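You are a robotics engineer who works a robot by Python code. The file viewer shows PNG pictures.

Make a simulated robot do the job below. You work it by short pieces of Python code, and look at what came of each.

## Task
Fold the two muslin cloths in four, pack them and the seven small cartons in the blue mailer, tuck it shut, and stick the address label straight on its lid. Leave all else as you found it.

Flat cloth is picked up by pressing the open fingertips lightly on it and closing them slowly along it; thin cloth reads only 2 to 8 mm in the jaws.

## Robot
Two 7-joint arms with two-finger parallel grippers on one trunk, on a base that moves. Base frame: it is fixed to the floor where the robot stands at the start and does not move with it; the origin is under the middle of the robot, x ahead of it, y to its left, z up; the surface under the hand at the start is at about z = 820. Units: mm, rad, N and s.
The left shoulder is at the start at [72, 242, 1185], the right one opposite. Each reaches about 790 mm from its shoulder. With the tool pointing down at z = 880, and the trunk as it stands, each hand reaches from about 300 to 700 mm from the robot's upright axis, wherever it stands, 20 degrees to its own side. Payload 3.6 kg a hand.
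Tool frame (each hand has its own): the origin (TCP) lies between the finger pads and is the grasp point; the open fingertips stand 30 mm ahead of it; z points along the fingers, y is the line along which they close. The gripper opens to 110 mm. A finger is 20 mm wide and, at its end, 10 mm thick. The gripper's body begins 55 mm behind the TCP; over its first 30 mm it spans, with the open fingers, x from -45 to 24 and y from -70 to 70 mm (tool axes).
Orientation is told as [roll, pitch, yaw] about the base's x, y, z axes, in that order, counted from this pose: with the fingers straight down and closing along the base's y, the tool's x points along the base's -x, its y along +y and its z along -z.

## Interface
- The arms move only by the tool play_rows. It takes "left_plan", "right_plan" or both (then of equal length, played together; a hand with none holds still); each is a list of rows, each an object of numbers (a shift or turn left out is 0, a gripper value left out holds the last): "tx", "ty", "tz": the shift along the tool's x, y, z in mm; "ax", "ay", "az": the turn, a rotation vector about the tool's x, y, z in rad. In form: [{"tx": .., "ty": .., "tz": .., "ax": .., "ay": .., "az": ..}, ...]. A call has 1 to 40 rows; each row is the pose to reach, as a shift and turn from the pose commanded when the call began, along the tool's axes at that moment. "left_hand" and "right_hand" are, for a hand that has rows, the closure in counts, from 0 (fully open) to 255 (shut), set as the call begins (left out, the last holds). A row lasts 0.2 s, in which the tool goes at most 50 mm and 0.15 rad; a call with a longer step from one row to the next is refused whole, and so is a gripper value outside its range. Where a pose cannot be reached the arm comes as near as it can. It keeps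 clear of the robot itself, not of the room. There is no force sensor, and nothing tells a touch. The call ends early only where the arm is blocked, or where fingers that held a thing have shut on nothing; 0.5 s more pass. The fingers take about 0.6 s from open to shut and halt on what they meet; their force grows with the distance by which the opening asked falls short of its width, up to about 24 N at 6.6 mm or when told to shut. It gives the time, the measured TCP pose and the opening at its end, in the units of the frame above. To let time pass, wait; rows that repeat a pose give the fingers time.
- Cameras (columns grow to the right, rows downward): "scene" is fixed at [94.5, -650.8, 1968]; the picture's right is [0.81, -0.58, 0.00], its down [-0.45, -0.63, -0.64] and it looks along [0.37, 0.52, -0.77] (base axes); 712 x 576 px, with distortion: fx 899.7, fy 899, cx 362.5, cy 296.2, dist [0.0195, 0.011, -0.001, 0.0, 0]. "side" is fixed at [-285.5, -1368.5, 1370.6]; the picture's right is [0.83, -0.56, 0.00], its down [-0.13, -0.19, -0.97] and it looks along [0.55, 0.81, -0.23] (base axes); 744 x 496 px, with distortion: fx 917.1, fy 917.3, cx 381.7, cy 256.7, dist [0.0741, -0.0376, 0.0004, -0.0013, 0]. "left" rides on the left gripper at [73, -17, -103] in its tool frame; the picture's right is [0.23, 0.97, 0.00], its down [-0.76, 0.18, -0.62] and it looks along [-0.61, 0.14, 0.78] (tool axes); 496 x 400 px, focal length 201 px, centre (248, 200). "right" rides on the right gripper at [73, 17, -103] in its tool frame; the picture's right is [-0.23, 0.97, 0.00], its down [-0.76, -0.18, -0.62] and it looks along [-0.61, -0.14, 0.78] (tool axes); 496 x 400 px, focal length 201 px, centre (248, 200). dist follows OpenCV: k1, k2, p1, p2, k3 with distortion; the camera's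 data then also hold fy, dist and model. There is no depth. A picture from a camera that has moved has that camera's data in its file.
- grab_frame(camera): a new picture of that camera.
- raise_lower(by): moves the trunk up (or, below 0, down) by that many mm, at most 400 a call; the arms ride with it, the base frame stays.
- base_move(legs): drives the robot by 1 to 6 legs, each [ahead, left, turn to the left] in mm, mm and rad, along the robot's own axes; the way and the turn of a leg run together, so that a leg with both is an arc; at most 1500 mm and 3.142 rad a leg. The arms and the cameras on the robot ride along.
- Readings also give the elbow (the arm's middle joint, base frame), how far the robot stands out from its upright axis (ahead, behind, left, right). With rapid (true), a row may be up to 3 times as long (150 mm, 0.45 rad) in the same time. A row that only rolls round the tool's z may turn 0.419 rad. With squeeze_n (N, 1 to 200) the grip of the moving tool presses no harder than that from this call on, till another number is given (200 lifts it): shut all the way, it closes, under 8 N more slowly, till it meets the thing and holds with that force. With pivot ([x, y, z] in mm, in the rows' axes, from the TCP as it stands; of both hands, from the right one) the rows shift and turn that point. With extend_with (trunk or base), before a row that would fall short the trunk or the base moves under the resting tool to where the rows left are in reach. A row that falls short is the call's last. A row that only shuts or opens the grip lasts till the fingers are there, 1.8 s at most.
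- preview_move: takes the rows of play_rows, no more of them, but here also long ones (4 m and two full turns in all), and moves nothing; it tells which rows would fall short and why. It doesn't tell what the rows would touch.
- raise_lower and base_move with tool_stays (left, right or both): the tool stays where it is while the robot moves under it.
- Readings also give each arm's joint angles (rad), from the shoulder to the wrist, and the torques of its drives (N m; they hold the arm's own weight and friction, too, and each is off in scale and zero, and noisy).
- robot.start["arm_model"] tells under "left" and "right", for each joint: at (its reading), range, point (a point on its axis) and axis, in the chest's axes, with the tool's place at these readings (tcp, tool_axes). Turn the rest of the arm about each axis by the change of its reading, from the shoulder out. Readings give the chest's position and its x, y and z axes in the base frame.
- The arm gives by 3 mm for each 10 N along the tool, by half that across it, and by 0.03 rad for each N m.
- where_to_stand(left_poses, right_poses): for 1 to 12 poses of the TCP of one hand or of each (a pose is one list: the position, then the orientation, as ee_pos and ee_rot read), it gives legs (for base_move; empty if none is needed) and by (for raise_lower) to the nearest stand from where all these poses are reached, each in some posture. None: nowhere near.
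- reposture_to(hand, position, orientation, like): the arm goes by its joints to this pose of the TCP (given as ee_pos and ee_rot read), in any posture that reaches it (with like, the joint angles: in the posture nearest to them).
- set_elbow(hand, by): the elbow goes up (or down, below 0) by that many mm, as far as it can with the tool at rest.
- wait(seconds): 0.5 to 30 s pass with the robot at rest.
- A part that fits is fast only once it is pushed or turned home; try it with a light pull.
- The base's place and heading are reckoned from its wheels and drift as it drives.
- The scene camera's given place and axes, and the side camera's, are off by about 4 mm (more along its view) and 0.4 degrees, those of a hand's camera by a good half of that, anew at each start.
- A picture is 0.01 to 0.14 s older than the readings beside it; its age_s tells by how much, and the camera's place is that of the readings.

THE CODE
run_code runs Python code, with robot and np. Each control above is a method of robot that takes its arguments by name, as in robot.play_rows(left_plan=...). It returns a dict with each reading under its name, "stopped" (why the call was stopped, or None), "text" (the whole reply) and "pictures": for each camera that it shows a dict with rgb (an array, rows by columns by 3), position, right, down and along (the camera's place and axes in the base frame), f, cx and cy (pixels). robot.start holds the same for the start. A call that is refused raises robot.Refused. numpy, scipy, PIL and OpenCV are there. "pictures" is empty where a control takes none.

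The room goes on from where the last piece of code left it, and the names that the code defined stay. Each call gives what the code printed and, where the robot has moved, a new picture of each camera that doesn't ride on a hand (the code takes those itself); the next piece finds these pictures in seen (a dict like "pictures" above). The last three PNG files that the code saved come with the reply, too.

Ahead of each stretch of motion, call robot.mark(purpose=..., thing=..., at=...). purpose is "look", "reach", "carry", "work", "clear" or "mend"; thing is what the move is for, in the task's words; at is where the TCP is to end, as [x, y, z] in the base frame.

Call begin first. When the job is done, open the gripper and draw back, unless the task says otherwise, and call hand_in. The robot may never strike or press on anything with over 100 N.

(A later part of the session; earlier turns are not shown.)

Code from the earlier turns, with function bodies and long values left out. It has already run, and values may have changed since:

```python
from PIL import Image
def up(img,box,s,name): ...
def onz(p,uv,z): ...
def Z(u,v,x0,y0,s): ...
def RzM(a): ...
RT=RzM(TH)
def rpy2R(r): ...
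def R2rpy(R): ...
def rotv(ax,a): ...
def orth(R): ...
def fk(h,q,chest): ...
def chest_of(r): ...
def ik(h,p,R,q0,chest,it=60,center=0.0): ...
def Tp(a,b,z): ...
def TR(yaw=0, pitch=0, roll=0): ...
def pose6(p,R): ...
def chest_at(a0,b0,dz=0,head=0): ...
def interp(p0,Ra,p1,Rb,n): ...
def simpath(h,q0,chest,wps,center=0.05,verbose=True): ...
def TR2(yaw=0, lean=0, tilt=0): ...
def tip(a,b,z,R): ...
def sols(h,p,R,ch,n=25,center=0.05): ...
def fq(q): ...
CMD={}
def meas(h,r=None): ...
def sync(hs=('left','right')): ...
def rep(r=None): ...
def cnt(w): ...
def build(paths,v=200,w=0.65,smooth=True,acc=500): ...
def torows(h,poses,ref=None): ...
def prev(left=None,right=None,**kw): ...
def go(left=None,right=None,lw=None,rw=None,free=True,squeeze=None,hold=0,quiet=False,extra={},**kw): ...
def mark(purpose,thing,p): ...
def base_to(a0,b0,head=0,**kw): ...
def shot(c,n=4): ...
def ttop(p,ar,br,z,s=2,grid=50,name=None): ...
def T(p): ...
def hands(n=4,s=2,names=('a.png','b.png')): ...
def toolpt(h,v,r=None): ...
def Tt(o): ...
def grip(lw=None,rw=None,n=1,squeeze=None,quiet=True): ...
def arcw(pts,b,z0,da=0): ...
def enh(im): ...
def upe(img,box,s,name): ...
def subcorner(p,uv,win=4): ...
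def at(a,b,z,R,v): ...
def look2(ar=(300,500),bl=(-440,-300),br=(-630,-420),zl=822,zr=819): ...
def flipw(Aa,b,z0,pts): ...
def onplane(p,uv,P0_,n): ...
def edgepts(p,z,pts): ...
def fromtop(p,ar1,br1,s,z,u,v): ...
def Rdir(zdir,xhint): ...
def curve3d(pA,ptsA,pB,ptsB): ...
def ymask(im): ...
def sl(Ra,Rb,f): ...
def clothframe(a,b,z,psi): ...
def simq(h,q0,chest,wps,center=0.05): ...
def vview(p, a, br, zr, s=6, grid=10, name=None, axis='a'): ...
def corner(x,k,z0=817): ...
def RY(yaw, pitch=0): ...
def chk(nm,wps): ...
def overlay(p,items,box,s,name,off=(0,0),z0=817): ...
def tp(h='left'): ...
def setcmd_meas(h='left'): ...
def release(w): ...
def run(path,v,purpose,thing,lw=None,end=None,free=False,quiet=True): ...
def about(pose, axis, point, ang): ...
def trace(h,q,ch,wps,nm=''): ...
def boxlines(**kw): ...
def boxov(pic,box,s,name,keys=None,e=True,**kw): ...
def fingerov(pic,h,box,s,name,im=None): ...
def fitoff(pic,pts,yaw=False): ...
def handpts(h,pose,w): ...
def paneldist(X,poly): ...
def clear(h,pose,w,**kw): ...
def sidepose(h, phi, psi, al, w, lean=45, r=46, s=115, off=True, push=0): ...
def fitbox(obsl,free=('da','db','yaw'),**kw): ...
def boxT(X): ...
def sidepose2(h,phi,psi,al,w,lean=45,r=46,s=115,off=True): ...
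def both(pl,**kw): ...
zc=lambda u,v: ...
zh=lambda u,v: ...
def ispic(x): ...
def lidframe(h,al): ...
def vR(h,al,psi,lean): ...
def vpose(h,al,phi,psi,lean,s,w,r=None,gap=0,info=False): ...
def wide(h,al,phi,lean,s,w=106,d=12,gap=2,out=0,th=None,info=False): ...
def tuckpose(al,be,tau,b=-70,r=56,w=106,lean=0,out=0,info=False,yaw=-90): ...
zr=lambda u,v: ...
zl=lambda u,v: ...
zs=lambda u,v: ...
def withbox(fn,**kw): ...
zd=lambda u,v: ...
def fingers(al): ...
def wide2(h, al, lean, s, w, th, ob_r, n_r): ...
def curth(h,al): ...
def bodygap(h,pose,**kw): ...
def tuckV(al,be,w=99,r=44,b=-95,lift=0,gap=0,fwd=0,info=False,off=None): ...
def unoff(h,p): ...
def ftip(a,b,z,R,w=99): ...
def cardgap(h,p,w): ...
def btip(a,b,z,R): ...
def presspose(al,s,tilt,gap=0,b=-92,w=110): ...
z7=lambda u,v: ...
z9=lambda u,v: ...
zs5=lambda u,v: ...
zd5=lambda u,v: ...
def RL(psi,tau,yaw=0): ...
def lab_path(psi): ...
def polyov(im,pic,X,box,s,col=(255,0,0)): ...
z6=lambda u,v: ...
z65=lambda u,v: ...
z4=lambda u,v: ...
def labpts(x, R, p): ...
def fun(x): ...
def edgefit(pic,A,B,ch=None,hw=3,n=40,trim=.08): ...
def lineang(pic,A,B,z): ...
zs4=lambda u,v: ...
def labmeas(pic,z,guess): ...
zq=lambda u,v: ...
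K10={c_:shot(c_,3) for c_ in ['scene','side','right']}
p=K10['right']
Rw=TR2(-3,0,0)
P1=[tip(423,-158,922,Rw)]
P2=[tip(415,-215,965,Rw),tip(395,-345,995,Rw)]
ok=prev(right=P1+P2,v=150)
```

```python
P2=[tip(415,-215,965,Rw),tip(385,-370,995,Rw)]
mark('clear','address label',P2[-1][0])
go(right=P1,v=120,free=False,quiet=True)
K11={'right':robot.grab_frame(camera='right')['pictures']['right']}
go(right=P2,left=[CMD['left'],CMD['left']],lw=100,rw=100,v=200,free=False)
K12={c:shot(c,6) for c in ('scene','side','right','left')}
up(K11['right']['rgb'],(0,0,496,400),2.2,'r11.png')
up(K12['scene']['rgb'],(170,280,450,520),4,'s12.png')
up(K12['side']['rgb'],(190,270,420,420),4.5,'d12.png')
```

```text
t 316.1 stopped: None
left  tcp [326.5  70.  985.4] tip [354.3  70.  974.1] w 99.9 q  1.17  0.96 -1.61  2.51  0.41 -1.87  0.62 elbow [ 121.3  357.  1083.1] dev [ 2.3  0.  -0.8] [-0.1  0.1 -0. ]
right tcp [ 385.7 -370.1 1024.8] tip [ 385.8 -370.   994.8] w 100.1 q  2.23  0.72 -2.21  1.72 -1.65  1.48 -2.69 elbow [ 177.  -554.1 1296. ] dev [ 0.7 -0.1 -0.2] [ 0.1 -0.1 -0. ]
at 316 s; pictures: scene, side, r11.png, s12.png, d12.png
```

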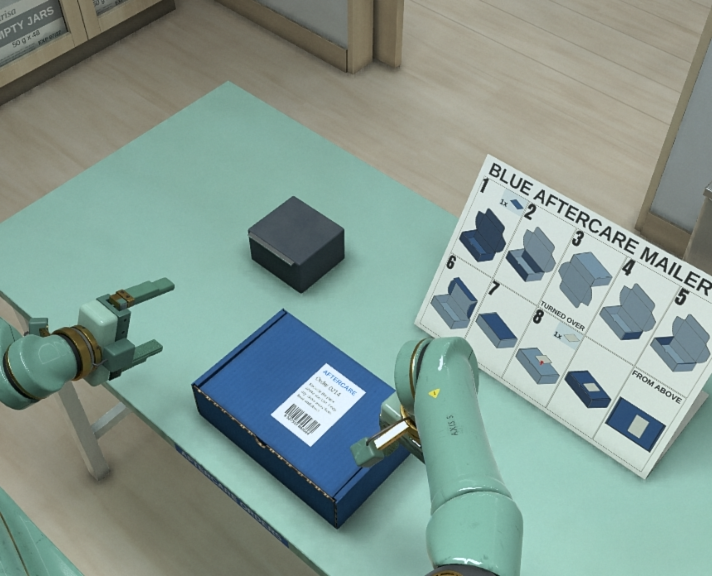

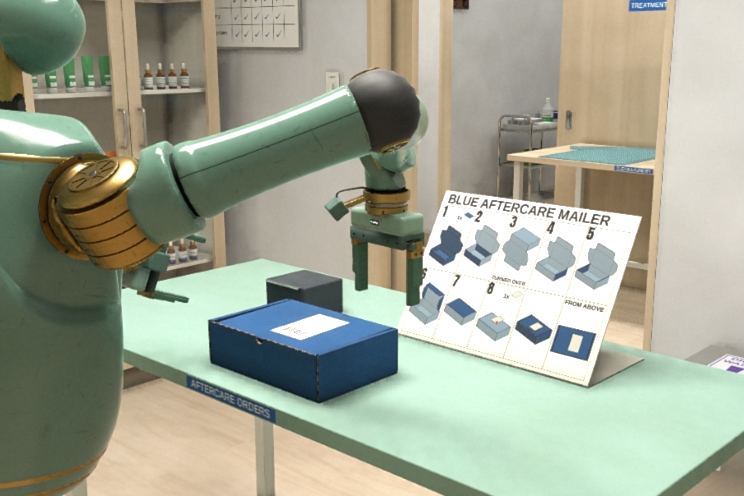

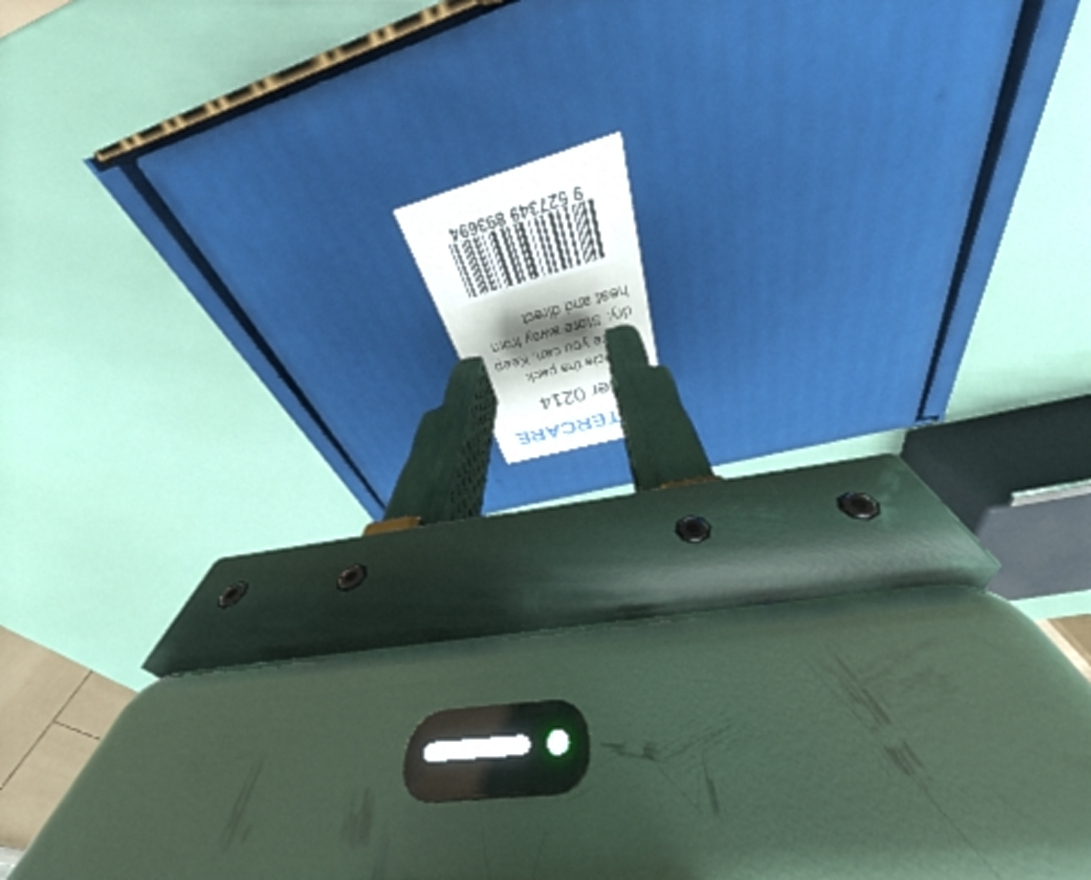

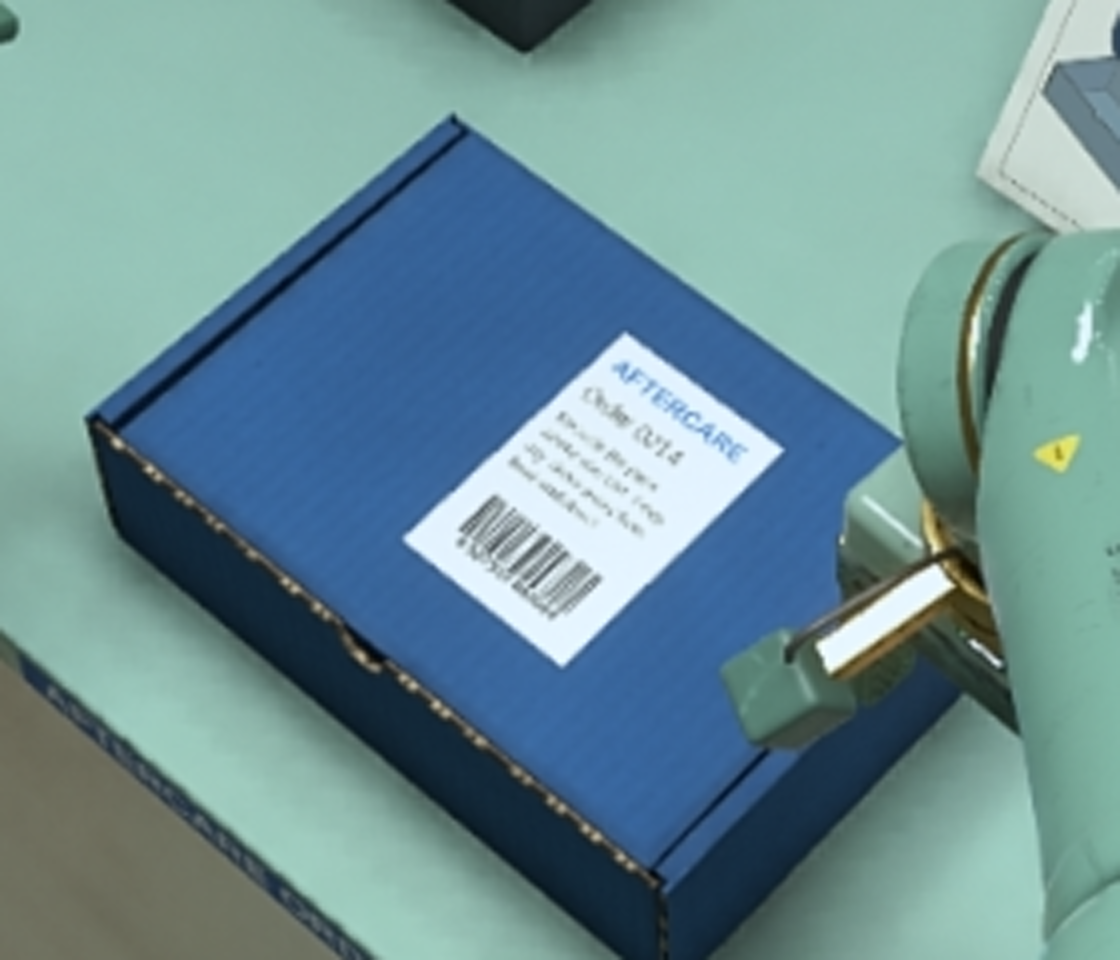

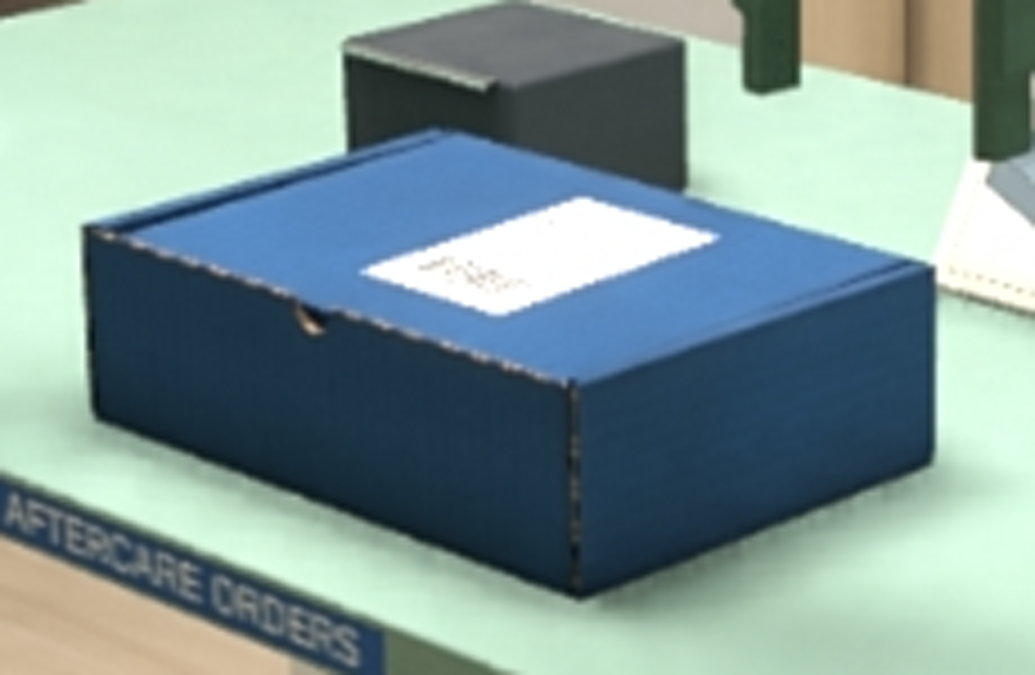

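```python
S0=robot.start['pictures']
Image.fromarray(np.hstack([S0['scene']['rgb'],K12['scene']['rgb'].astype(np.uint8)])).save('cmp_scene.png')
Image.fromarray(np.hstack([S0['side']['rgb'],K12['side']['rgb'].astype(np.uint8)])).save('cmp_side.png')
p=K12['scene']; z4=lambda u,v:Z(u,v,170,280,4)
L=[RT.T@onz(p,z4(*x),894) for x in [(403,540),(627,332),(785,450),(563,668)]]
B=[RT.T@onz(p,z4(*x),894) for x in [(87,418),(455,114),(667,890)]]
ang=lambda a,b:np.degrees(np.arctan2((b-a)[1],(b-a)[0]))
print('label',np.round(L,1)); print('box',np.round(B,1))
print('label long edges',ang(L[0],L[1]),ang(L[3],L[2]),'short',ang(L[3],L[0])-90,ang(L[2],L[1])-90)
print('box side',ang(B[0],B[1]),'front',ang(B[2],B[0])-90)
```

```text
label [[ 371.6 -122.2  894. ]
 [ 488.1 -120.5  894. ]
 [ 487.7 -196.9  894. ]
 [ 371.6 -198.5  894. ]]
box [[ 333.2   -2.4  894. ]
 [ 519.2   -2.8  894. ]
 [ 334.4 -279.9  894. ]]
label long edges 0.8528761168426575 0.7788712386596659 short -0.028292277510161057 -0.3061776750917744
box side -0.13353493598288907 front 0.23324533142867665
at 316 s; pictures: cmp_scene.png, cmp_side.png
```

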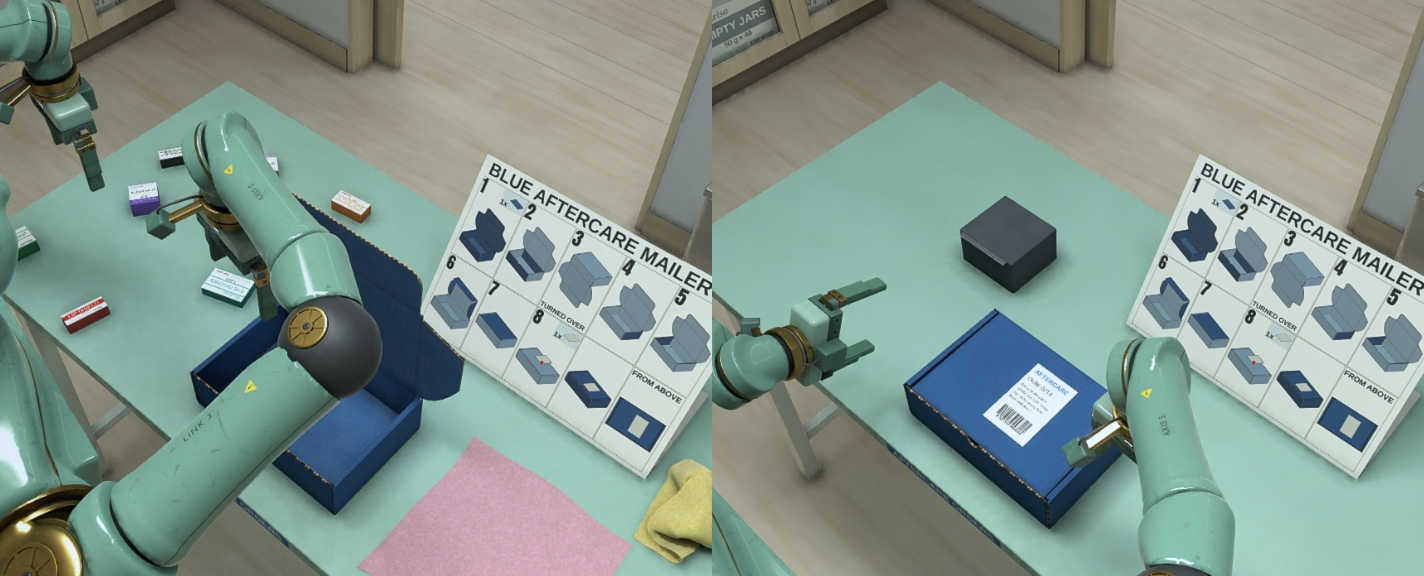

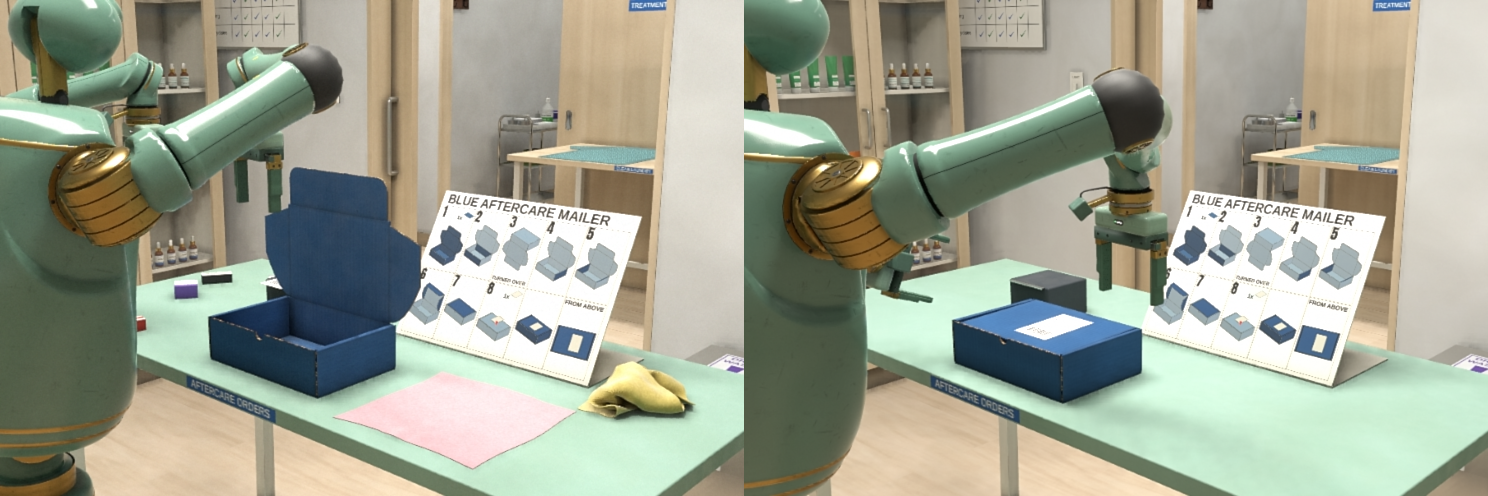

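Request:
hand_in()

```text
Handed in.
```

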